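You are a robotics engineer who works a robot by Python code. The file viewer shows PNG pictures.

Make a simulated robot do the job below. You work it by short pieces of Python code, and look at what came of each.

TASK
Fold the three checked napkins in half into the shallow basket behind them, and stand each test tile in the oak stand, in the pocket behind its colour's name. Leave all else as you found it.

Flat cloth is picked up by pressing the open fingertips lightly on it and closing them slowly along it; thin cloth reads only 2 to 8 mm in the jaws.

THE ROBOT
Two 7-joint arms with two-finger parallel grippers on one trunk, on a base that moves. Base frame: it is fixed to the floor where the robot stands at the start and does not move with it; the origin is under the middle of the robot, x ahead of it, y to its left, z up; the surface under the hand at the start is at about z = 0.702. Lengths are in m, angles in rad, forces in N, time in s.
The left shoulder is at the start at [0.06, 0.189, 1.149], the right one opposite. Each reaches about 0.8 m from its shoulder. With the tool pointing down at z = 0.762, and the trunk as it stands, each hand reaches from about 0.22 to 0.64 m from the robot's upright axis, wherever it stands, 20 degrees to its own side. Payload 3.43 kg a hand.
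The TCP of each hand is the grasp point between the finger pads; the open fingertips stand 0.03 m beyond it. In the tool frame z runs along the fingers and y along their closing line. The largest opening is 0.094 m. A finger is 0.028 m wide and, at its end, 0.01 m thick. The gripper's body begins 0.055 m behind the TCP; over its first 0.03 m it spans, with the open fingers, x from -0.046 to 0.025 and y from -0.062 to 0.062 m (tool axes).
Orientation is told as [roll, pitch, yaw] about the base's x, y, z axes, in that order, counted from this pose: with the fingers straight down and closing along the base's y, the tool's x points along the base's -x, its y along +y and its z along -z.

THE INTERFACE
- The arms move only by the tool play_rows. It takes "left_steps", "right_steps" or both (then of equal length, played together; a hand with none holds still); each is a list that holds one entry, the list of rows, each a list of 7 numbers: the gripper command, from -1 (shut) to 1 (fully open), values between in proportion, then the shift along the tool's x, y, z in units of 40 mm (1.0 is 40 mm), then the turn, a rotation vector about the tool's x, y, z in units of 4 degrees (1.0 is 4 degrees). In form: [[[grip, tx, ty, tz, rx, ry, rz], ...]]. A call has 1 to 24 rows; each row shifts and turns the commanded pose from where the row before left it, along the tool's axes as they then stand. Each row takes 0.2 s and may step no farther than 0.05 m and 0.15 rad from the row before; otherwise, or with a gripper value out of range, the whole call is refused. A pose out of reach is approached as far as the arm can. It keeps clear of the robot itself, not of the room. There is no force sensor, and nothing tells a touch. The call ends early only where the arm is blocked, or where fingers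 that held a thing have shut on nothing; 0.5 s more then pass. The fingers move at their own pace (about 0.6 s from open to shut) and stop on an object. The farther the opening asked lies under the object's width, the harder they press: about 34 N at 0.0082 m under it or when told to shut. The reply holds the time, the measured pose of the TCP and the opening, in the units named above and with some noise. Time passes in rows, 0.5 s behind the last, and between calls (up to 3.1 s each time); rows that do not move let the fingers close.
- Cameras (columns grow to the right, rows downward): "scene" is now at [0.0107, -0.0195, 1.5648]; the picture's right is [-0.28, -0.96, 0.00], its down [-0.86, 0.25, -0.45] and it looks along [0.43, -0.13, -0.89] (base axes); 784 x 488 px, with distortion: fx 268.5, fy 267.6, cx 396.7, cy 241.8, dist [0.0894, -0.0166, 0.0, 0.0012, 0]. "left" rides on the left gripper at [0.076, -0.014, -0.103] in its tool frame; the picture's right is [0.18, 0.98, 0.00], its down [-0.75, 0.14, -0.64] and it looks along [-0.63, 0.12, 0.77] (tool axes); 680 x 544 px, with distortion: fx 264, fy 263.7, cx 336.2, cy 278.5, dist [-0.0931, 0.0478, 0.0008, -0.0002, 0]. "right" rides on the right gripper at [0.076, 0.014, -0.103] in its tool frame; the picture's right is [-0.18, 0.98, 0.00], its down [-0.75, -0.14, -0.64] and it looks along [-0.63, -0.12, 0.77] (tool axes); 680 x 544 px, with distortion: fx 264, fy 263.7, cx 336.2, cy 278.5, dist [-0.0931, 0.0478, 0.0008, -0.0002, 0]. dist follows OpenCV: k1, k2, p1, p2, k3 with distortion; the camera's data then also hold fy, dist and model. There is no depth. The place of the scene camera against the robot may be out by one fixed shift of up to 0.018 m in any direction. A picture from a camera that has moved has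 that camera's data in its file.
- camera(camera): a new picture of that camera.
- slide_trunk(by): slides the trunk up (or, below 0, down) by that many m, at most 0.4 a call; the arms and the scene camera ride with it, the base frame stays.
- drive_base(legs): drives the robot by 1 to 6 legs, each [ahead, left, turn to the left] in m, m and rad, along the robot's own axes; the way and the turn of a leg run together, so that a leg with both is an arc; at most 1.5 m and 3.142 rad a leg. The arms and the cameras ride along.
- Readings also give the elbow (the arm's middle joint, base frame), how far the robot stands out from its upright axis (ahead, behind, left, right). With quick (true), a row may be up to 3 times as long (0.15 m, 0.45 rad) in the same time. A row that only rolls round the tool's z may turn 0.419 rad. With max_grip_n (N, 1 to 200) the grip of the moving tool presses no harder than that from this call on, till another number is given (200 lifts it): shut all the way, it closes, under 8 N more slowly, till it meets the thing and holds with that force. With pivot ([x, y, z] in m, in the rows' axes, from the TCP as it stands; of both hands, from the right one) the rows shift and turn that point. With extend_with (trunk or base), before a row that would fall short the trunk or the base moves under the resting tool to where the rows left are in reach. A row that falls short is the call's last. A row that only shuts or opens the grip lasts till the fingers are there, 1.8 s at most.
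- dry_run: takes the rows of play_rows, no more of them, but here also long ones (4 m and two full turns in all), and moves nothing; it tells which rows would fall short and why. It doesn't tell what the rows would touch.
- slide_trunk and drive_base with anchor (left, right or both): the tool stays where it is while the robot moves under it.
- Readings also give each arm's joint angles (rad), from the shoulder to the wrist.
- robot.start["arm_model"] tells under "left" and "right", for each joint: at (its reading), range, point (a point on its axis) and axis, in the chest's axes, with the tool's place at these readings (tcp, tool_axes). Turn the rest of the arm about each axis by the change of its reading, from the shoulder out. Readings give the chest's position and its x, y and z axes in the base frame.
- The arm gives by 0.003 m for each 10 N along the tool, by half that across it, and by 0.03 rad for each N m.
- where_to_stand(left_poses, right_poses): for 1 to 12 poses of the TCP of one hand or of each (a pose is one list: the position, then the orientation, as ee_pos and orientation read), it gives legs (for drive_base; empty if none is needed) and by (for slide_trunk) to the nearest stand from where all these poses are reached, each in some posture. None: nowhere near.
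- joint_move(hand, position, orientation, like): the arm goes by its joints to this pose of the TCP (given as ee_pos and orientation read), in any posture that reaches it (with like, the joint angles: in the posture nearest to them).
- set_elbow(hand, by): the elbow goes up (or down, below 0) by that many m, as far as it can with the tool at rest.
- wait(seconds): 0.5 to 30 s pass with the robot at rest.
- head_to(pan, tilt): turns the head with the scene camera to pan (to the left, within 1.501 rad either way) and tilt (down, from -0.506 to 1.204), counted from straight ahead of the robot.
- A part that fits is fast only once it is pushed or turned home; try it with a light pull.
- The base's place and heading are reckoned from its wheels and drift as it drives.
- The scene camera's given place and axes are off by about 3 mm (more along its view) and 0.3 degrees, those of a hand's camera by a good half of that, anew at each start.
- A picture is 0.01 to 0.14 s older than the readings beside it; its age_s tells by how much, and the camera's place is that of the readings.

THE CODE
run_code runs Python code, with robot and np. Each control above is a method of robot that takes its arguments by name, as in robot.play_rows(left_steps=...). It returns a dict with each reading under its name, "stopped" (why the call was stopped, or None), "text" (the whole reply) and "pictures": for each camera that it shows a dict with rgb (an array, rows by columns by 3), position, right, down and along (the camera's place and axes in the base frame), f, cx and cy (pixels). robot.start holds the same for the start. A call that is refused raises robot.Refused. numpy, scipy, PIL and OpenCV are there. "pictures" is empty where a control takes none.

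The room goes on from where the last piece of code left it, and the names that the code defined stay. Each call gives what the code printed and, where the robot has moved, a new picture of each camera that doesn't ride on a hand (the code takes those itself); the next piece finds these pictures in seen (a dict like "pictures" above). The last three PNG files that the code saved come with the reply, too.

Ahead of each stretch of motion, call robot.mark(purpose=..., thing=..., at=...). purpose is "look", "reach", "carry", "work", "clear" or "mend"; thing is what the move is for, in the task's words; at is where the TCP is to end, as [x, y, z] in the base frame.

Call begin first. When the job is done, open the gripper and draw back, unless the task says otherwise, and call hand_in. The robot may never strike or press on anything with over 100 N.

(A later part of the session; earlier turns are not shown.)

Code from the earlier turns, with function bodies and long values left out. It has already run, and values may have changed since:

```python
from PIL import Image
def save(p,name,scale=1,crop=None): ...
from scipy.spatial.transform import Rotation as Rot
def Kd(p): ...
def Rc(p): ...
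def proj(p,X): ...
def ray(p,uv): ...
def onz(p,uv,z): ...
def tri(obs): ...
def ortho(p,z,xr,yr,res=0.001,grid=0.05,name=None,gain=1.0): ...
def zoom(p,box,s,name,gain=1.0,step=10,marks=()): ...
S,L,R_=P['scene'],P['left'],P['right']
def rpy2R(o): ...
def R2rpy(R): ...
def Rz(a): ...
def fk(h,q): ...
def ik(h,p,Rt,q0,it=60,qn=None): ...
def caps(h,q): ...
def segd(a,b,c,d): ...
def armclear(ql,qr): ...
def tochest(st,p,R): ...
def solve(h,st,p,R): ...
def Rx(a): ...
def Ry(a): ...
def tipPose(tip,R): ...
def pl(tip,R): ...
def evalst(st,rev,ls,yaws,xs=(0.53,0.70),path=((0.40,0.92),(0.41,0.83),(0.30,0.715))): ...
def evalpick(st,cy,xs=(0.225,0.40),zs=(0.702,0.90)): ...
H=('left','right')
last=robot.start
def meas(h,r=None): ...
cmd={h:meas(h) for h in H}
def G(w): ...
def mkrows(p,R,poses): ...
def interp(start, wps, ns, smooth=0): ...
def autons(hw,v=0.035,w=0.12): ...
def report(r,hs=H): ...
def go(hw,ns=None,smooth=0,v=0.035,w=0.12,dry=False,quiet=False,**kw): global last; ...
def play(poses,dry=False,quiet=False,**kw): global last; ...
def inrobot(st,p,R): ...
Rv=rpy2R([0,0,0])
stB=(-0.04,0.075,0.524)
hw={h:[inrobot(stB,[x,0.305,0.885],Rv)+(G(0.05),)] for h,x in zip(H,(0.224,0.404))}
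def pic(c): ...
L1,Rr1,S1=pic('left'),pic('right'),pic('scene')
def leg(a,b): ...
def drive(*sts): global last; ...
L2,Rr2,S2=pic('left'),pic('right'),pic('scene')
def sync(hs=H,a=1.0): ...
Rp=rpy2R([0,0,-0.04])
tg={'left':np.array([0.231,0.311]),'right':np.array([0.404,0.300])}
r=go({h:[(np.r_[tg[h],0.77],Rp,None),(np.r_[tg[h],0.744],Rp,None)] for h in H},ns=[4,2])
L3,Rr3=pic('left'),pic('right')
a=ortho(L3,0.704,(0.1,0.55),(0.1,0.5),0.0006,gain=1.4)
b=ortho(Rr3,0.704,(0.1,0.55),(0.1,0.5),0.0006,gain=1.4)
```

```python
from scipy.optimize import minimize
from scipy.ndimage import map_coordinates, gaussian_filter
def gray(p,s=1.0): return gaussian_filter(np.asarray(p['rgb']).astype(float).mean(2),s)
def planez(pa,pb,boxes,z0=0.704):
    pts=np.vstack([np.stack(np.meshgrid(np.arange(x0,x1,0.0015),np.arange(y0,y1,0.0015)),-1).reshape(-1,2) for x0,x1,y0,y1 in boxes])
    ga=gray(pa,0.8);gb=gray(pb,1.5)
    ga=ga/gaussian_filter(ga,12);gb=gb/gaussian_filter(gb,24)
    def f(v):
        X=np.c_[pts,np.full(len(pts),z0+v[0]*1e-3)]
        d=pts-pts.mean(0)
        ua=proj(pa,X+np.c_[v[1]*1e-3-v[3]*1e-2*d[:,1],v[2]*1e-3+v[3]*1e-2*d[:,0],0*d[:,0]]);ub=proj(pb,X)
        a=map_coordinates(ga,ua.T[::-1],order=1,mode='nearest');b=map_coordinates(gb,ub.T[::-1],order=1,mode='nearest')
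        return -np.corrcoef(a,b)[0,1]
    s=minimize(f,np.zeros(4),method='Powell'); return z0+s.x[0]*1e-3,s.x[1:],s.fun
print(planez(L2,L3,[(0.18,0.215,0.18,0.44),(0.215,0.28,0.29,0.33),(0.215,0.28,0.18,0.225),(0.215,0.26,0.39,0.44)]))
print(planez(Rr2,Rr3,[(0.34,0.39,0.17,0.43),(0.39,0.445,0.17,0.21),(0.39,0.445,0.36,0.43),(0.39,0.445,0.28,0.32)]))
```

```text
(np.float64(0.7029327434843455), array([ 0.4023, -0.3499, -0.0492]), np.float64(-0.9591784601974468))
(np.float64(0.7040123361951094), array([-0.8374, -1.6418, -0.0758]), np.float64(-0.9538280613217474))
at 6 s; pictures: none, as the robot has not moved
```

```python
tg={'left':np.array([0.231,0.3115]),'right':np.array([0.404,0.3005])}
zc={'left':0.703,'right':0.704}
r=go({h:[(np.r_[tg[h],zc[h]+0.033],Rp,None),(np.r_[tg[h],zc[h]+0.027],Rp,None)] for h in H},ns=[1,2])
L4,Rr4=pic('left'),pic('right')
a=zoom(L4,(220,130,480,330),2.6,None,1.4,0);b=zoom(Rr4,(200,130,460,330),2.6,None,1.4,0)
Image.fromarray(np.hstack([a,b])).save('o.png')
```

```text
left tcp [0.2305 0.3117 0.7336] rpy [ 0.    -0.004 -0.042] open 0.0496 dp mm [-0.5  0.2  3.6] dR [-0.    -0.004 -0.002]
right tcp [0.4033 0.3003 0.7333] rpy [-0.002 -0.004 -0.038] open 0.0496 dp mm [-0.7 -0.2  2.3] dR [-0.002 -0.004  0.002]
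t 6.9 base [-0.0424, 0.0732, 0.493] chest z 1.1462 stopped None
at 7 s; pictures: scene, o.png
```

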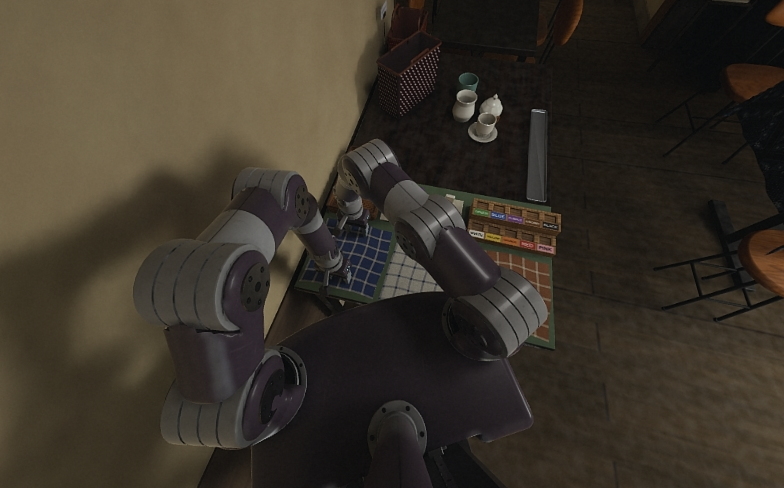

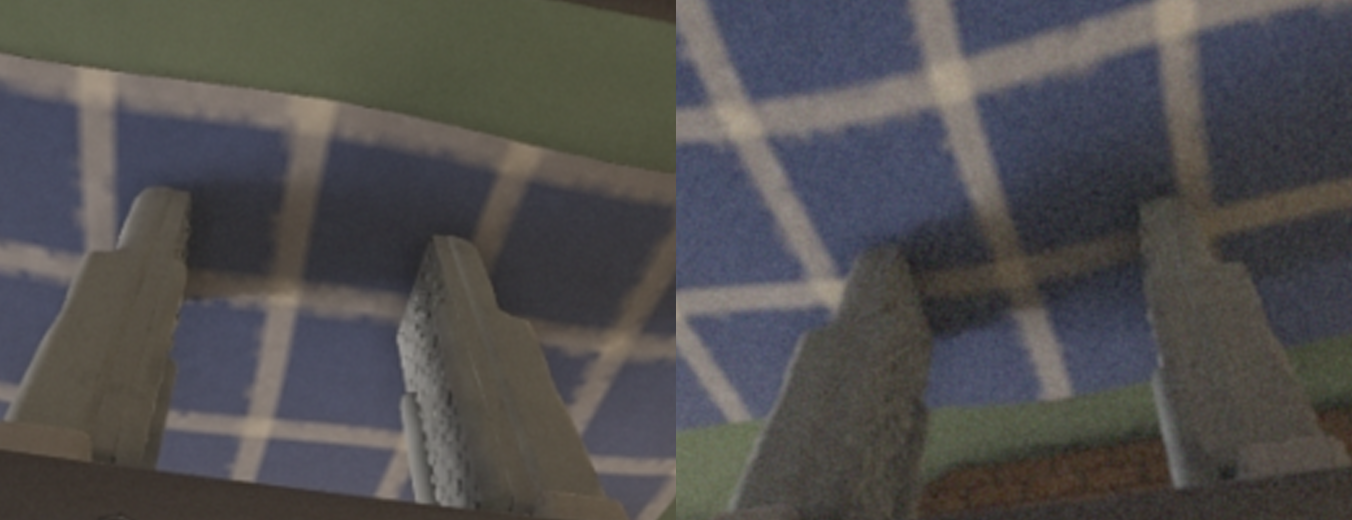

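```python
robot.mark(purpose='work',thing='blue checked napkin (fold in half)',at=[0.231,0.3115,0.89])
def closeslow(hs=H,ws=(0.043,0.036,0.029,0.022,0.014,0.0,0.0)):
    return play({h:[[cmd[h][0],cmd[h][1],G(w)] for w in ws] for h in hs})
r=closeslow()
L5,Rr5=pic('left'),pic('right')
a=zoom(L5,(100,60,600,400),1.4,None,1.4,0);b=zoom(Rr5,(90,0,590,340),1.4,None,1.4,0)
Image.fromarray(np.hstack([a,b])).save('o.png')
```

```text
left tcp [0.2312 0.3119 0.7336] rpy [ 0.    0.   -0.04] open 0.0048 dp mm [0.2 0.4 3.6] dR [0. 0. 0.]
right tcp [0.4038 0.3008 0.733 ] rpy [-0.002 -0.002 -0.037] open 0.002 dp mm [-0.2  0.3  2. ] dR [-0.002 -0.002  0.003]
t 14.1 base [-0.0424, 0.0732, 0.493] chest z 1.146 stopped None
at 14 s; pictures: scene, o.png
```

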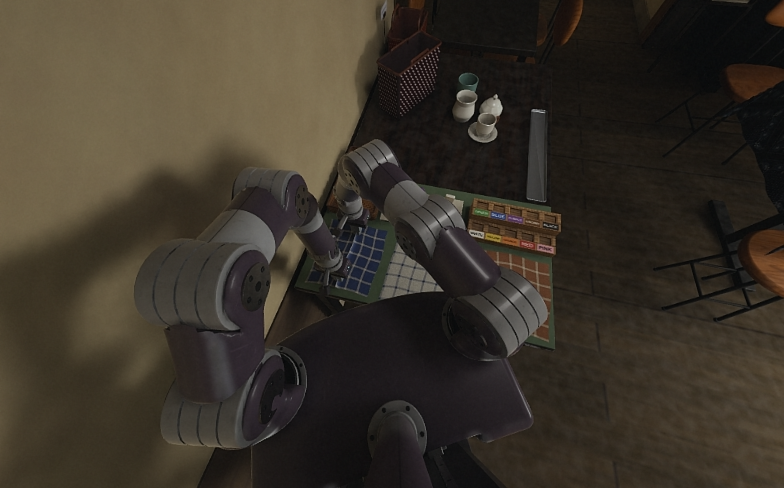

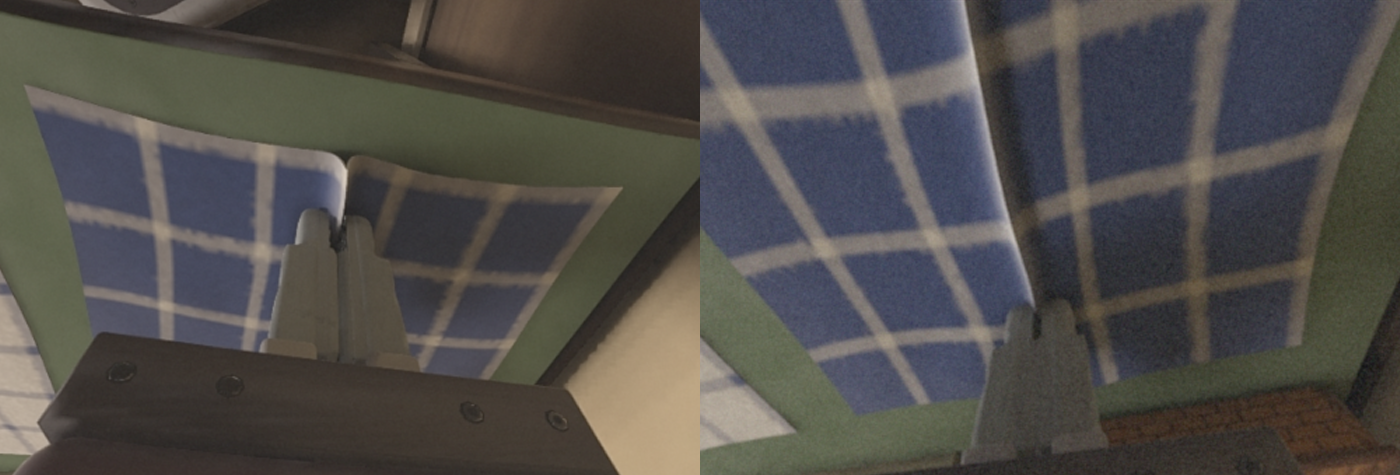

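```python
r=go({h:[(np.r_[tg[h],0.75],Rp,-1),(np.r_[tg[h],0.90],Rp,-1),(np.r_[tg[h],0.915],Rp,-1)] for h in H},ns=[2,7,1])
L6,Rr6,S6=pic('left'),pic('right'),pic('scene')
save(L6,'l.png',1.5);save(Rr6,'r.png',1.5);zoom(S6,(270,140,430,320),6,'s.png',1.6,0);
```

```text
left tcp [0.2306 0.312  0.915 ] rpy [ 0.     0.004 -0.04 ] open 0.002 dp mm [-0.4  0.5  0. ] dR [ 0.     0.004 -0.   ]
right tcp [0.4029 0.3007 0.9155] rpy [-0.004  0.    -0.038] open 0.002 dp mm [-1.1  0.2  0.5] dR [-0.004  0.     0.002]
t 16.6 base [-0.0424, 0.0732, 0.493] chest z 1.1457 stopped None
at 17 s; pictures: scene, l.png, r.png, s.png
```

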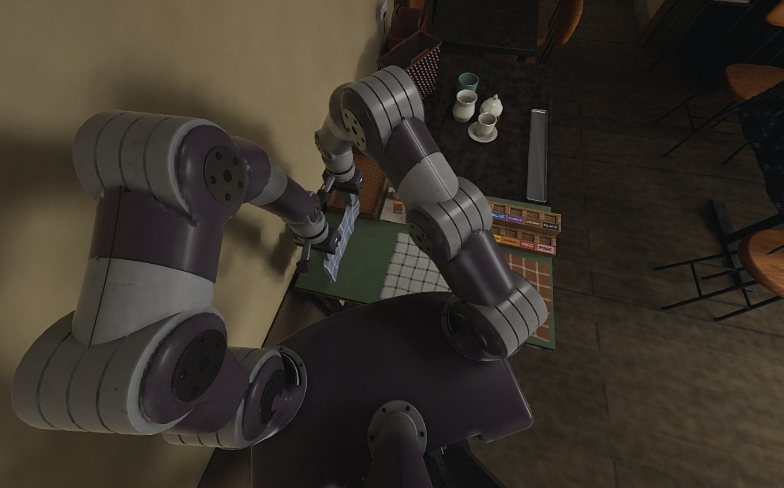

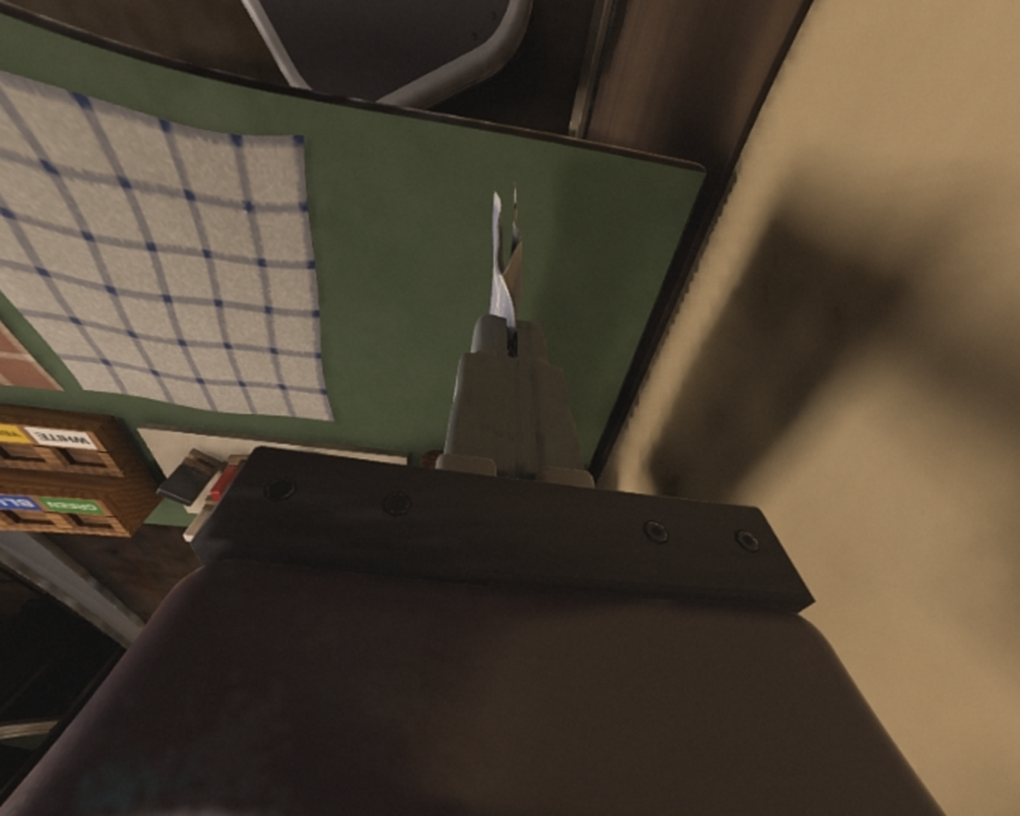

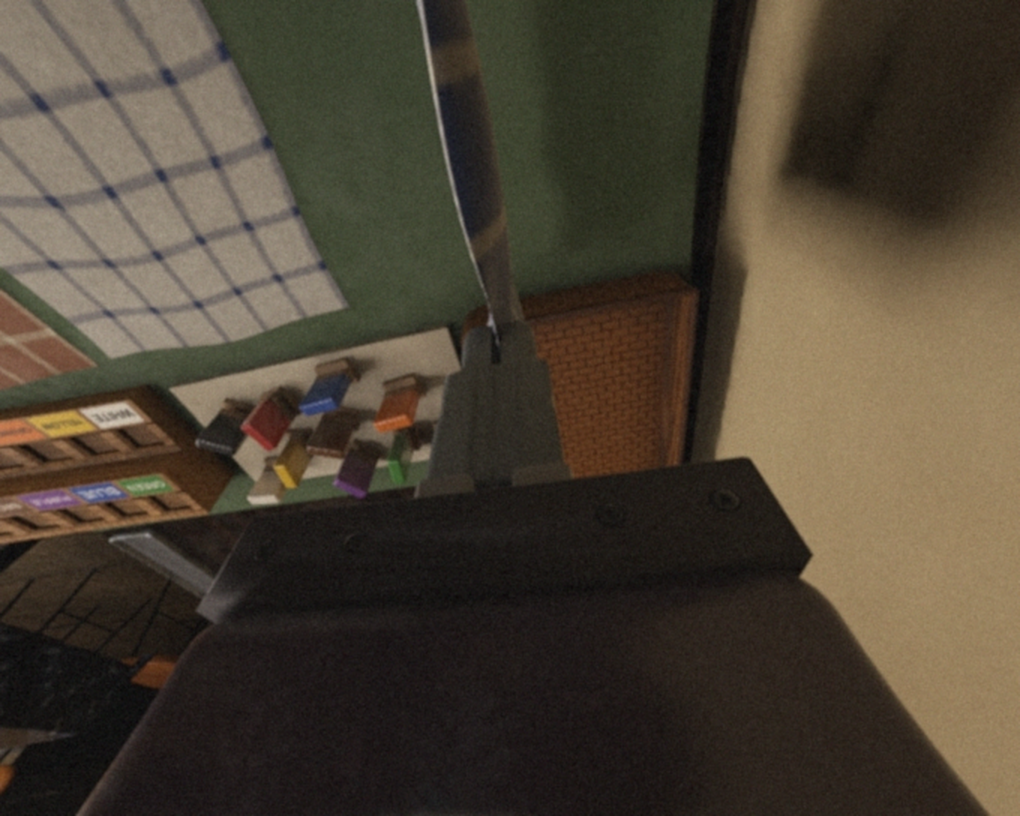

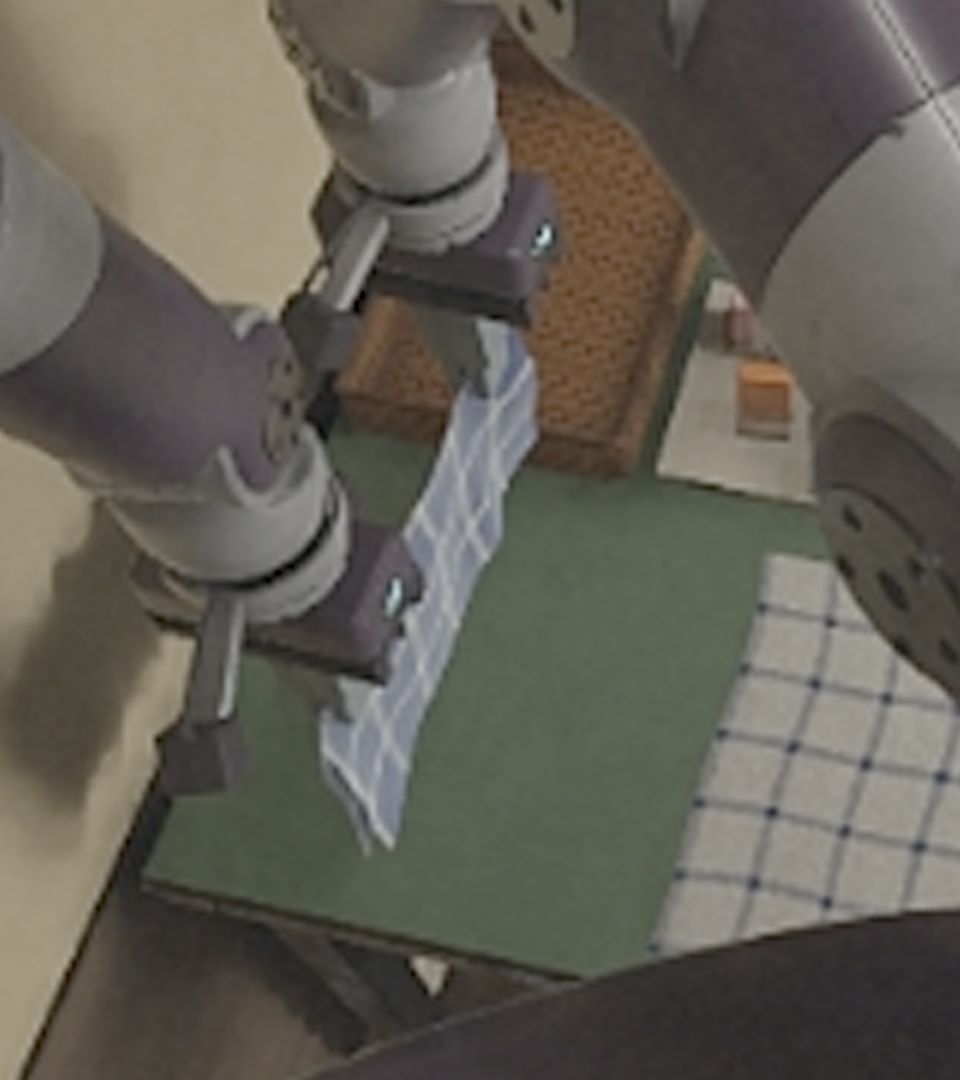

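```python
robot.mark(purpose='carry',thing='blue checked napkin',at=[0.526,0.305,0.742])
r=drive((0.15,0.08,0.51))
sync()
L7,Rr7,S7=pic('left'),pic('right'),pic('scene')
a=ortho(L7,0.743,(0.35,0.85),(0.1,0.5),0.0006,gain=1.4);b=ortho(Rr7,0.743,(0.35,0.85),(0.1,0.5),0.0006,gain=1.4)
Image.fromarray(np.hstack([a,b])).save('o.png')
save(Rr7,'r.png',1.5)
ortho(S7,0.702,(0.1,0.85),(-0.45,0.55),0.0008,name='o2.png',gain=1.4);
```

```text
left tcp [0.4258 0.3271 0.9139] rpy [-0.002  0.004 -0.023] open 0.002 dp mm [-0.2 -4.  -1.1] dR [-0.002  0.004 -0.003]
right tcp [0.5989 0.3191 0.9141] rpy [-0.003  0.002 -0.019] open 0.002 dp mm [-0.3 -4.5 -0.9] dR [-0.003  0.002  0.001]
t 18.9 base [0.1574, 0.0874, 0.513] chest z 1.1456 stopped None
at 19 s; pictures: scene, o.png, r.png, o2.png
```

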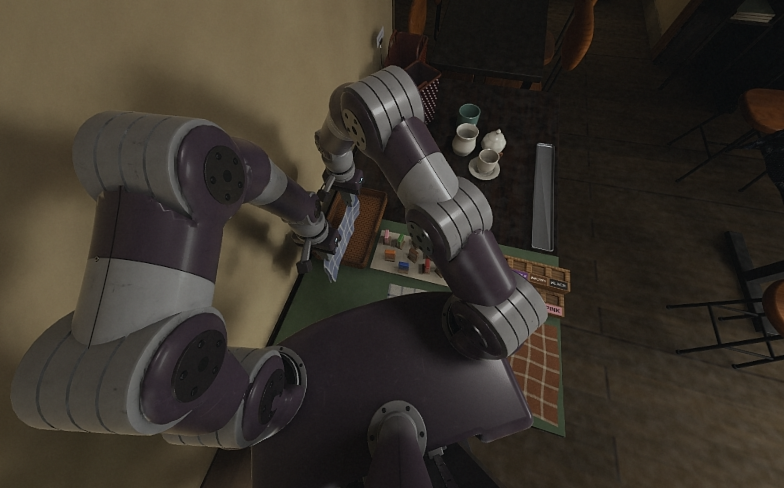

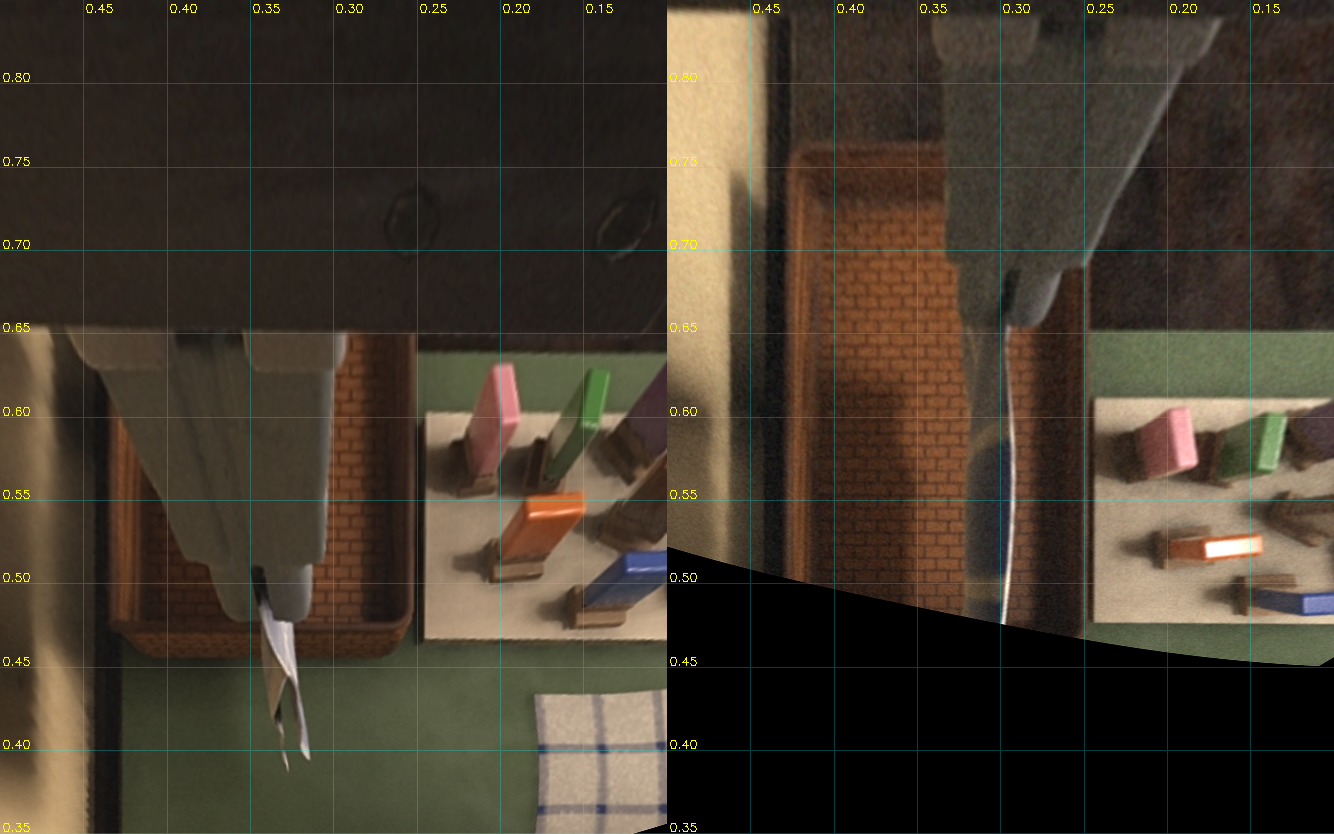

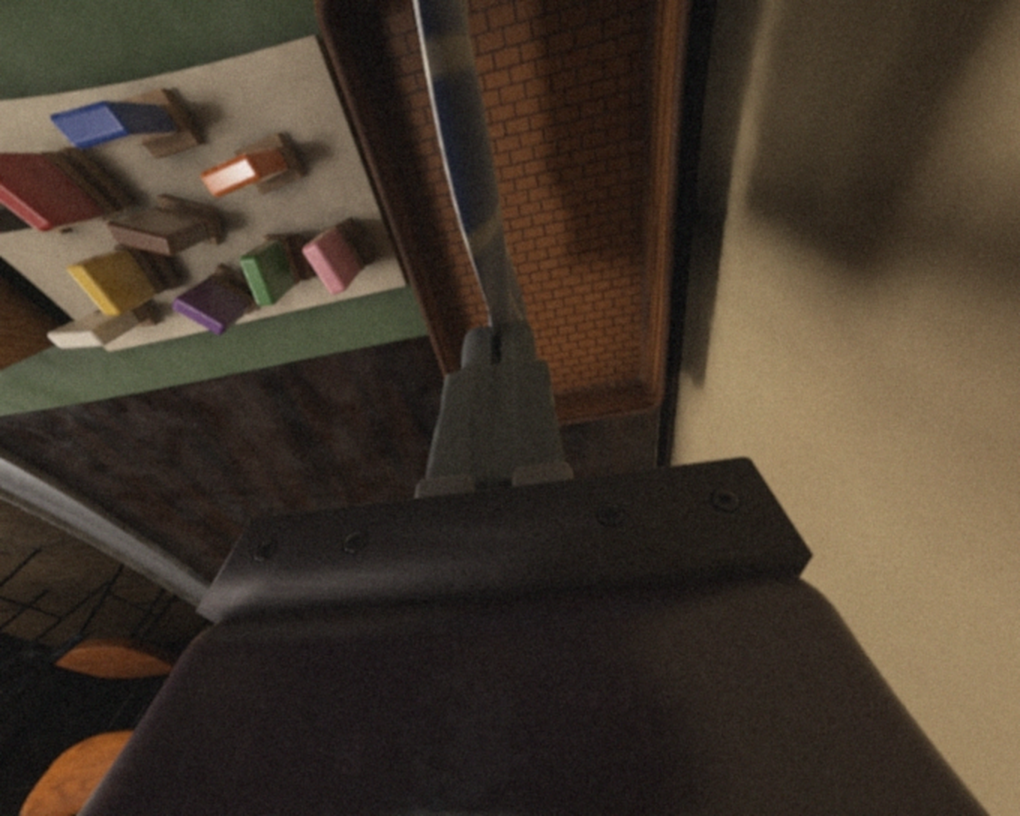

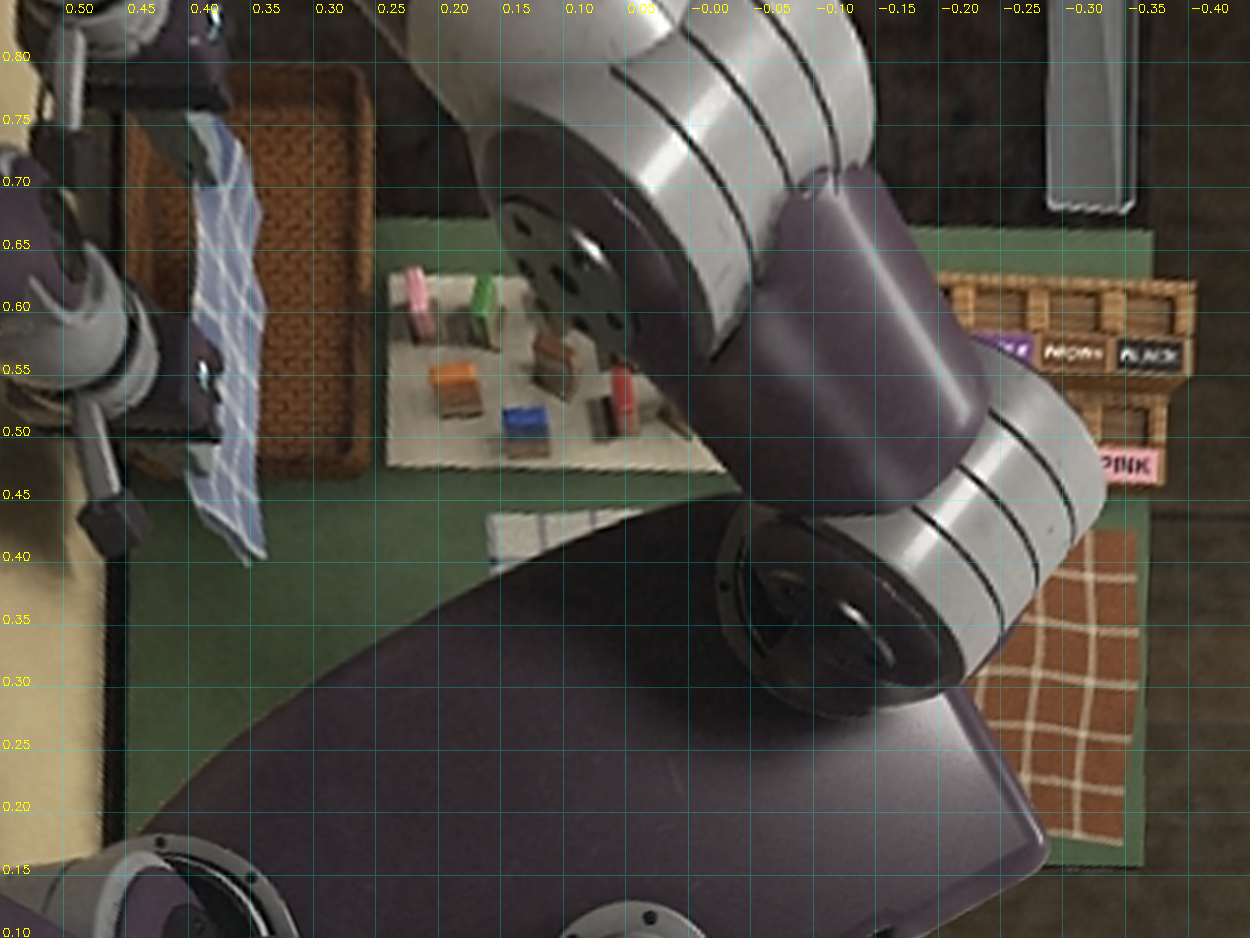

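```python
def laypath(xs,cs,floor,yaw=-0.035):
    prof=[(0.068,None,0.42),(0.074,0.128,0.45),(0.068,0.112,0.45),(0.048,0.099,0.42),(0.022,0.078,0.36),(-0.012,0.050,0.27),(-0.040,0.024,0.18),(-0.052,0.010,0.12)]
    out={}
    for h in H:
        out[h]=[]
        for dy,dz,l in prof:
            R=Rx(l)@rpy2R([0,0,yaw])
            out[h].append((tipPose([xs[h],cs[h]+dy,0.88 if dz is None else floor+dz],R),R,-1))
    return out
xs={'left':0.5305,'right':0.7035}; cs={'left':0.344,'right':0.3375}
lp=laypath(xs,cs,0.706)
r=go(lp,ns=[6,2,1,2,2,2,2,2],dry=True)
if 'every row' in r['text']:
    r=go({h:lp[h][:2] for h in H},ns=[7,3],smooth=1)
    L8,Rr8,S8=pic('left'),pic('right'),pic('scene')
    save(L8,'l.png',1.5);save(Rr8,'r.png',1.5);zoom(S8,(270,140,430,320),6,'s.png',1.6,0)
    print(planez(Rr7,Rr8,[(0.63,0.68,0.35,0.385)],0.706))
```

```text
dry 19 every row is in reach
left tcp [0.5288 0.4048 0.8619] rpy [ 0.447  0.012 -0.031] open 0.002 dp mm [-1.7 -0.2  0.9] dR [-0.003 -0.003  0.001]
right tcp [0.7021 0.3977 0.8613] rpy [ 0.451  0.011 -0.032] open 0.002 dp mm [-1.4 -0.8  0.3] dR [ 0.001 -0.004 -0.   ]
t 21.8 base [0.1573, 0.0874, 0.513] chest z 1.1459 stopped None
(np.float64(0.7022695534441727), array([ 0.1246, -0.9737, -0.3792]), np.float64(-0.6776721695403366))
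at 22 s; pictures: scene, l.png, r.png, s.png
```

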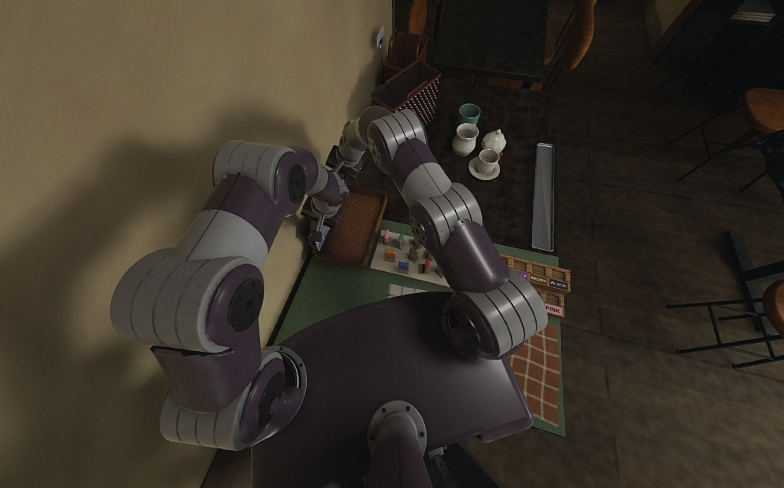

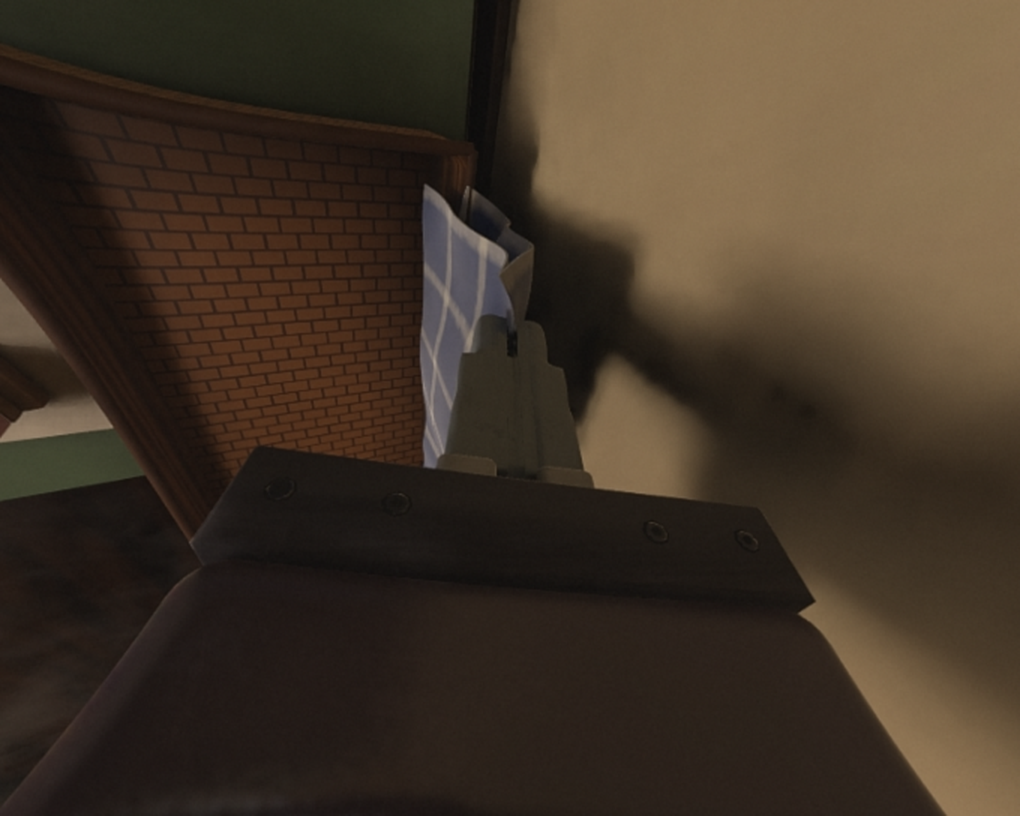

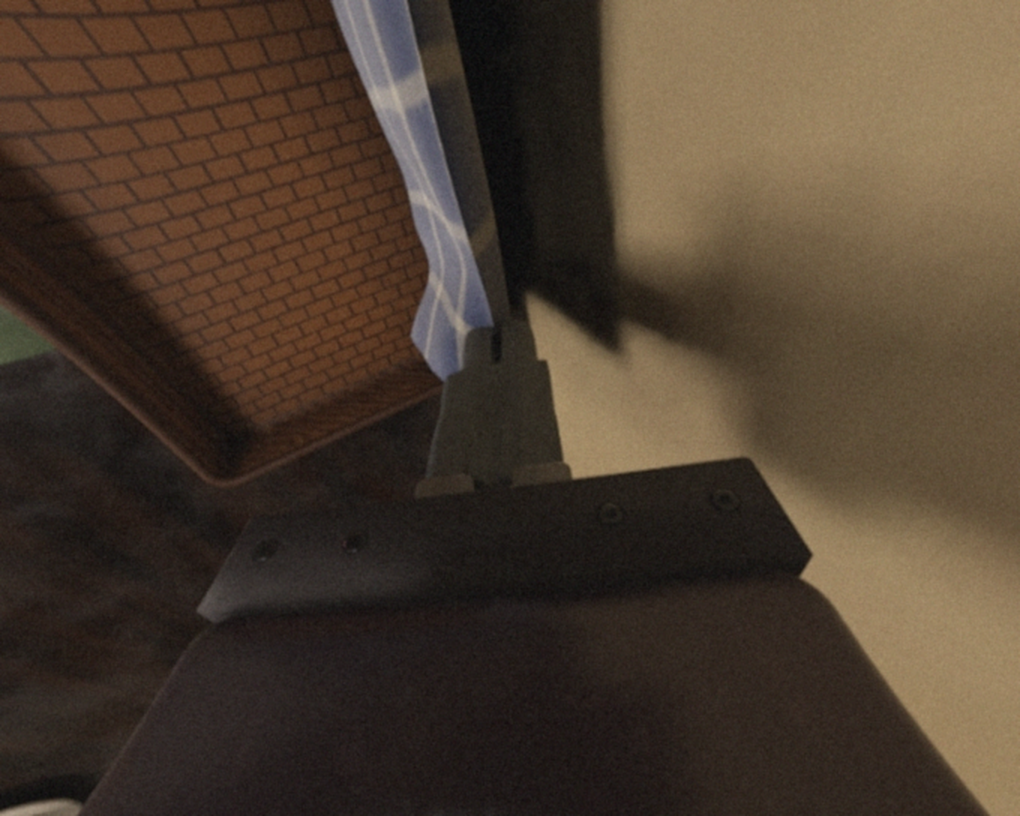

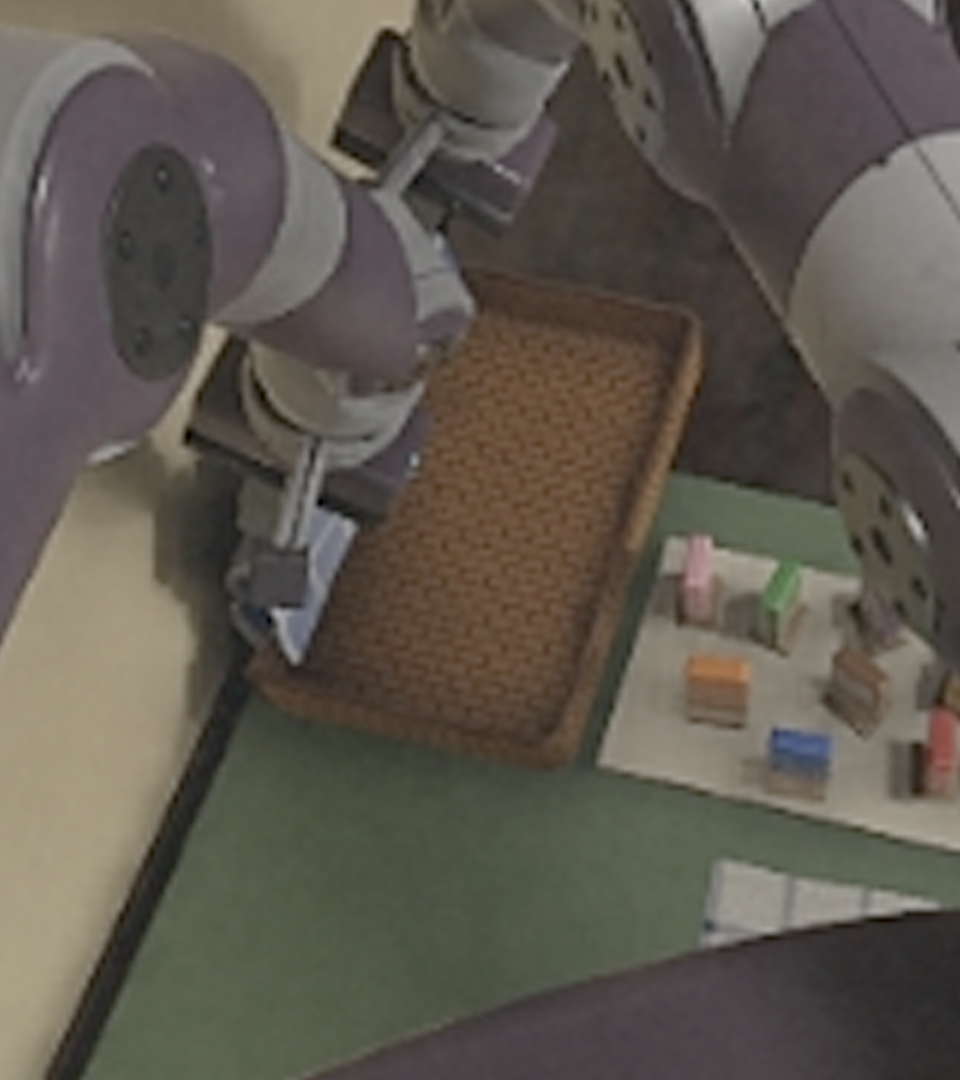

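```python
robot.mark(purpose='work',thing='blue checked napkin (lay folded in the basket)',at=[0.5305,0.288,0.745])
lp=laypath(xs,cs,0.705)
r=go({h:lp[h][2:] for h in H},ns=[1,2,2,2,2,2])
L9,Rr9,S9=pic('left'),pic('right'),pic('scene')
save(L9,'l.png',1.5);save(Rr9,'r.png',1.5);zoom(S9,(290,150,420,290),7,'s.png',1.6,0);
```

```text
left tcp [0.5289 0.2885 0.7454] rpy [ 0.124  0.004 -0.031] open 0.002 dp mm [-1.6  0.1  0.6] dR [ 0.004 -0.     0.004]
right tcp [0.7024 0.2819 0.746 ] rpy [ 0.12   0.003 -0.033] open 0.002 dp mm [-1.1 -0.   1.2] dR [ 0.    -0.001  0.002]
t 25.4 base [0.1573, 0.0874, 0.513] chest z 1.1459 stopped None
at 25 s; pictures: scene, l.png, r.png, s.png
```

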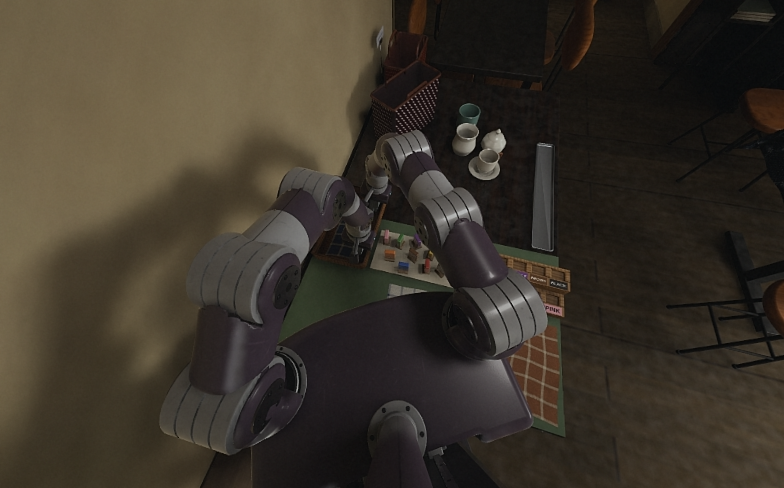

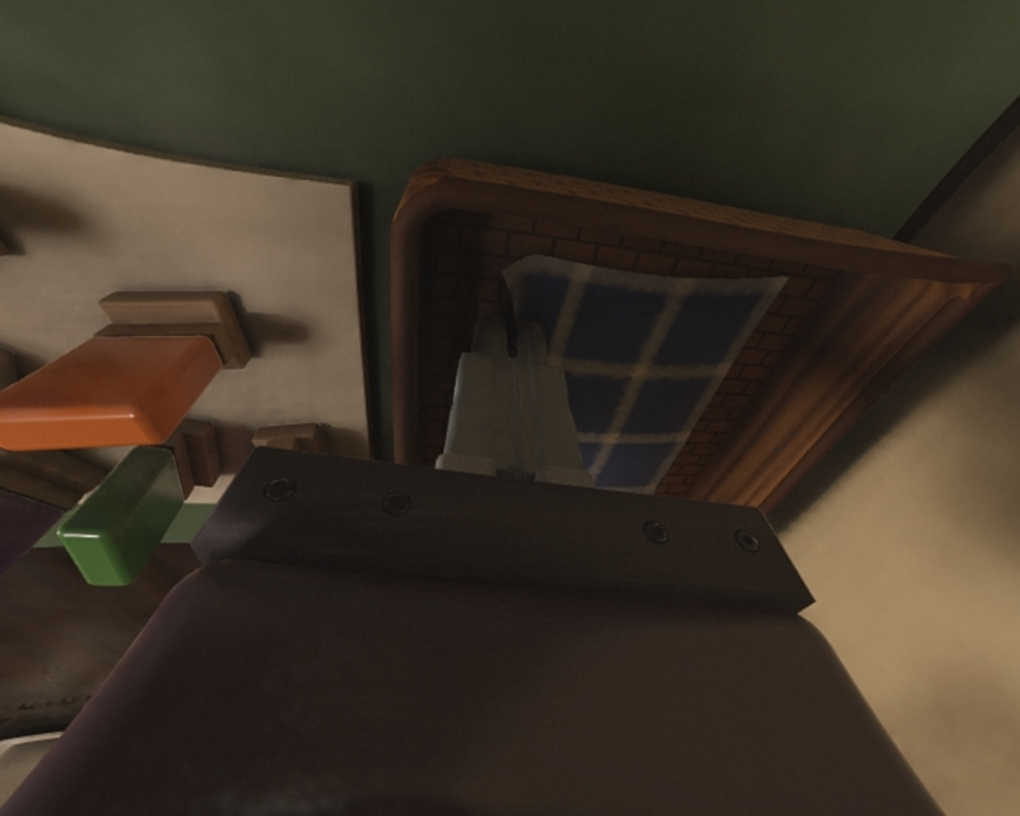

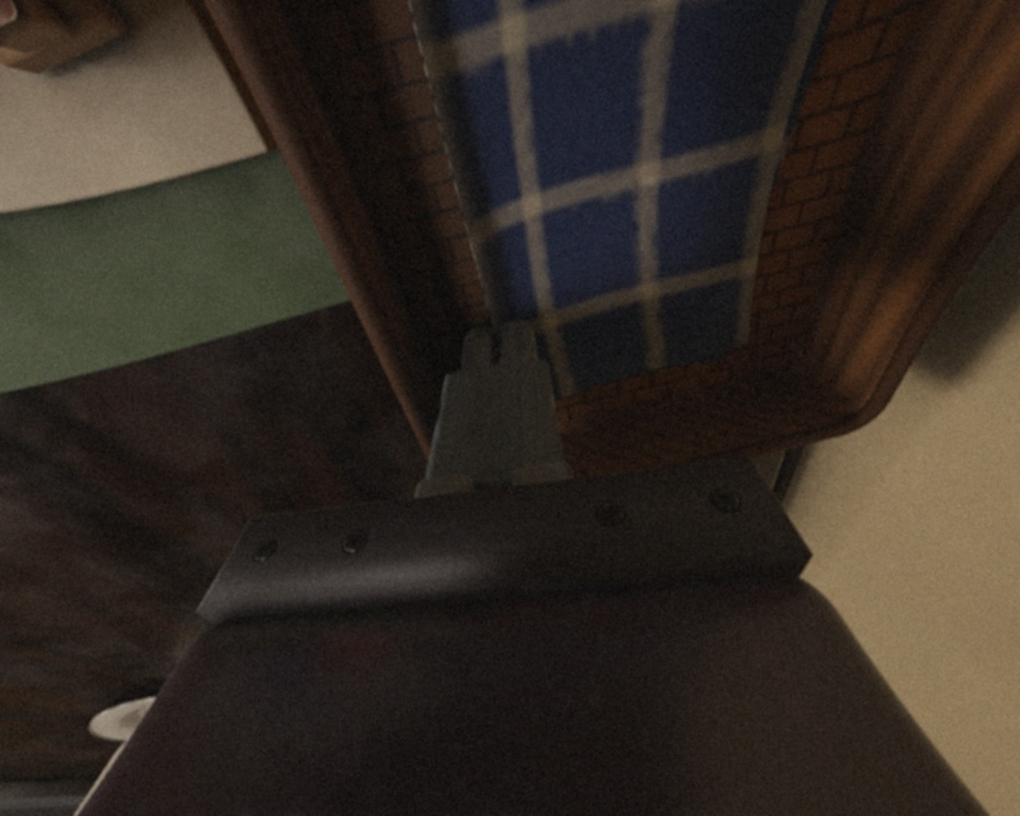

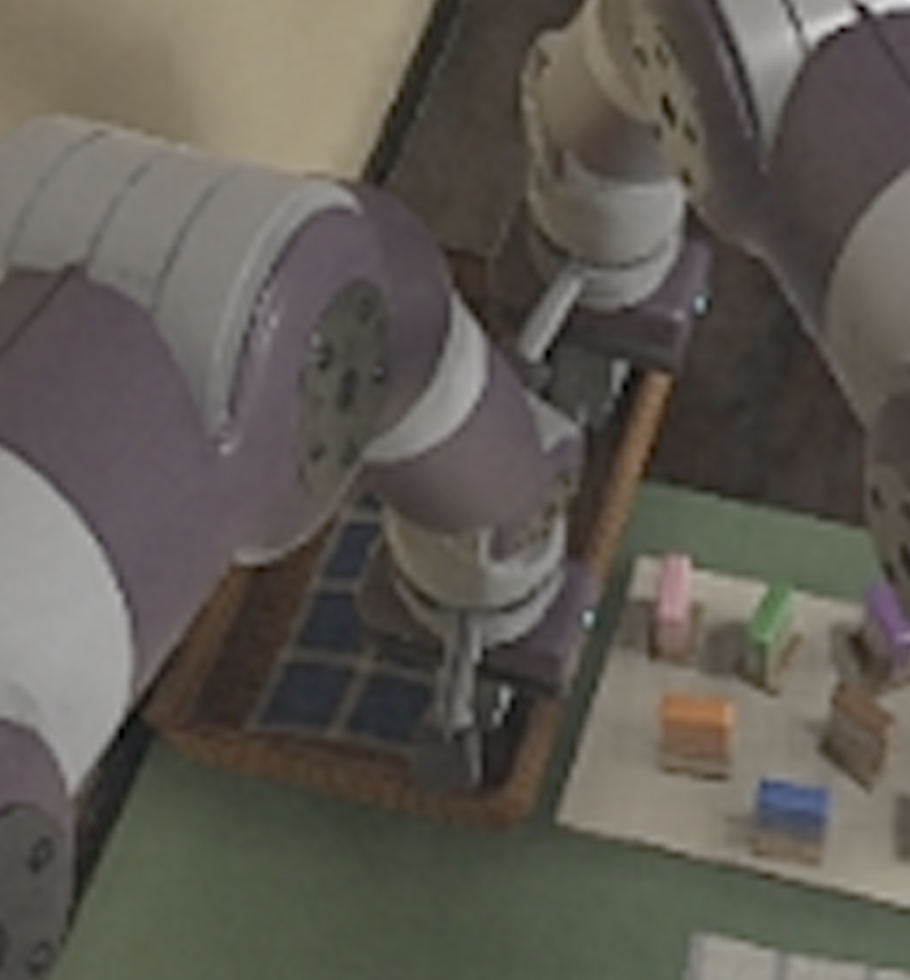

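```python
robot.mark(purpose='clear',thing='blue checked napkin',at=[0.43,0.23,0.885])
def fromrobot(st,p,R):
    M=Rz(st[2]); return M@p+[st[0],st[1],0],M@R
def hoverfor(st,h,p,R): return fromrobot(last['robot x, y, heading'],*inrobot(st,p,R))
stW=(-0.04,-0.10,0.51)
tgW={'left':np.array([0.231,0.043]),'right':np.array([0.404,0.032])}
hw={}
for h in H:
    p,R=cmd[h]
    hw[h]=[(p,R,G(0.016)),(p+[0,0.002,0.03],R,G(0.018)),(p+[-0.01,0,0.10],R,G(0.03)),hoverfor(stW,h,np.r_[tgW[h],0.885],Rp)+(G(0.05),)]
r=go(hw,ns=[1,2,3,5])
L10,Rr10,S10=pic('left'),pic('right'),pic('scene')
a=ortho(L10,0.708,(0.42,0.82),(0.1,0.5),0.0006,gain=1.6);b=ortho(Rr10,0.708,(0.42,0.82),(0.1,0.5),0.0006,gain=1.6)
Image.fromarray(np.hstack([a,b])).save('o.png')
save(Rr10,'r.png',1.5);zoom(S10,(290,150,420,290),7,'s.png',1.6,0);
```

```text
left tcp [0.4265 0.2314 0.885 ] rpy [ 0.005  0.    -0.037] open 0.05 dp mm [-1.4  0.2  0. ] dR [ 0.005 -0.    -0.   ]
right tcp [0.5996 0.2206 0.8855] rpy [ 0.005 -0.004 -0.035] open 0.05 dp mm [-1.3 -0.1  0.5] dR [ 0.005 -0.004  0.002]
t 28.5 base [0.1573, 0.0874, 0.513] chest z 1.1459 stopped None
at 28 s; pictures: scene, o.png, r.png, s.png
```

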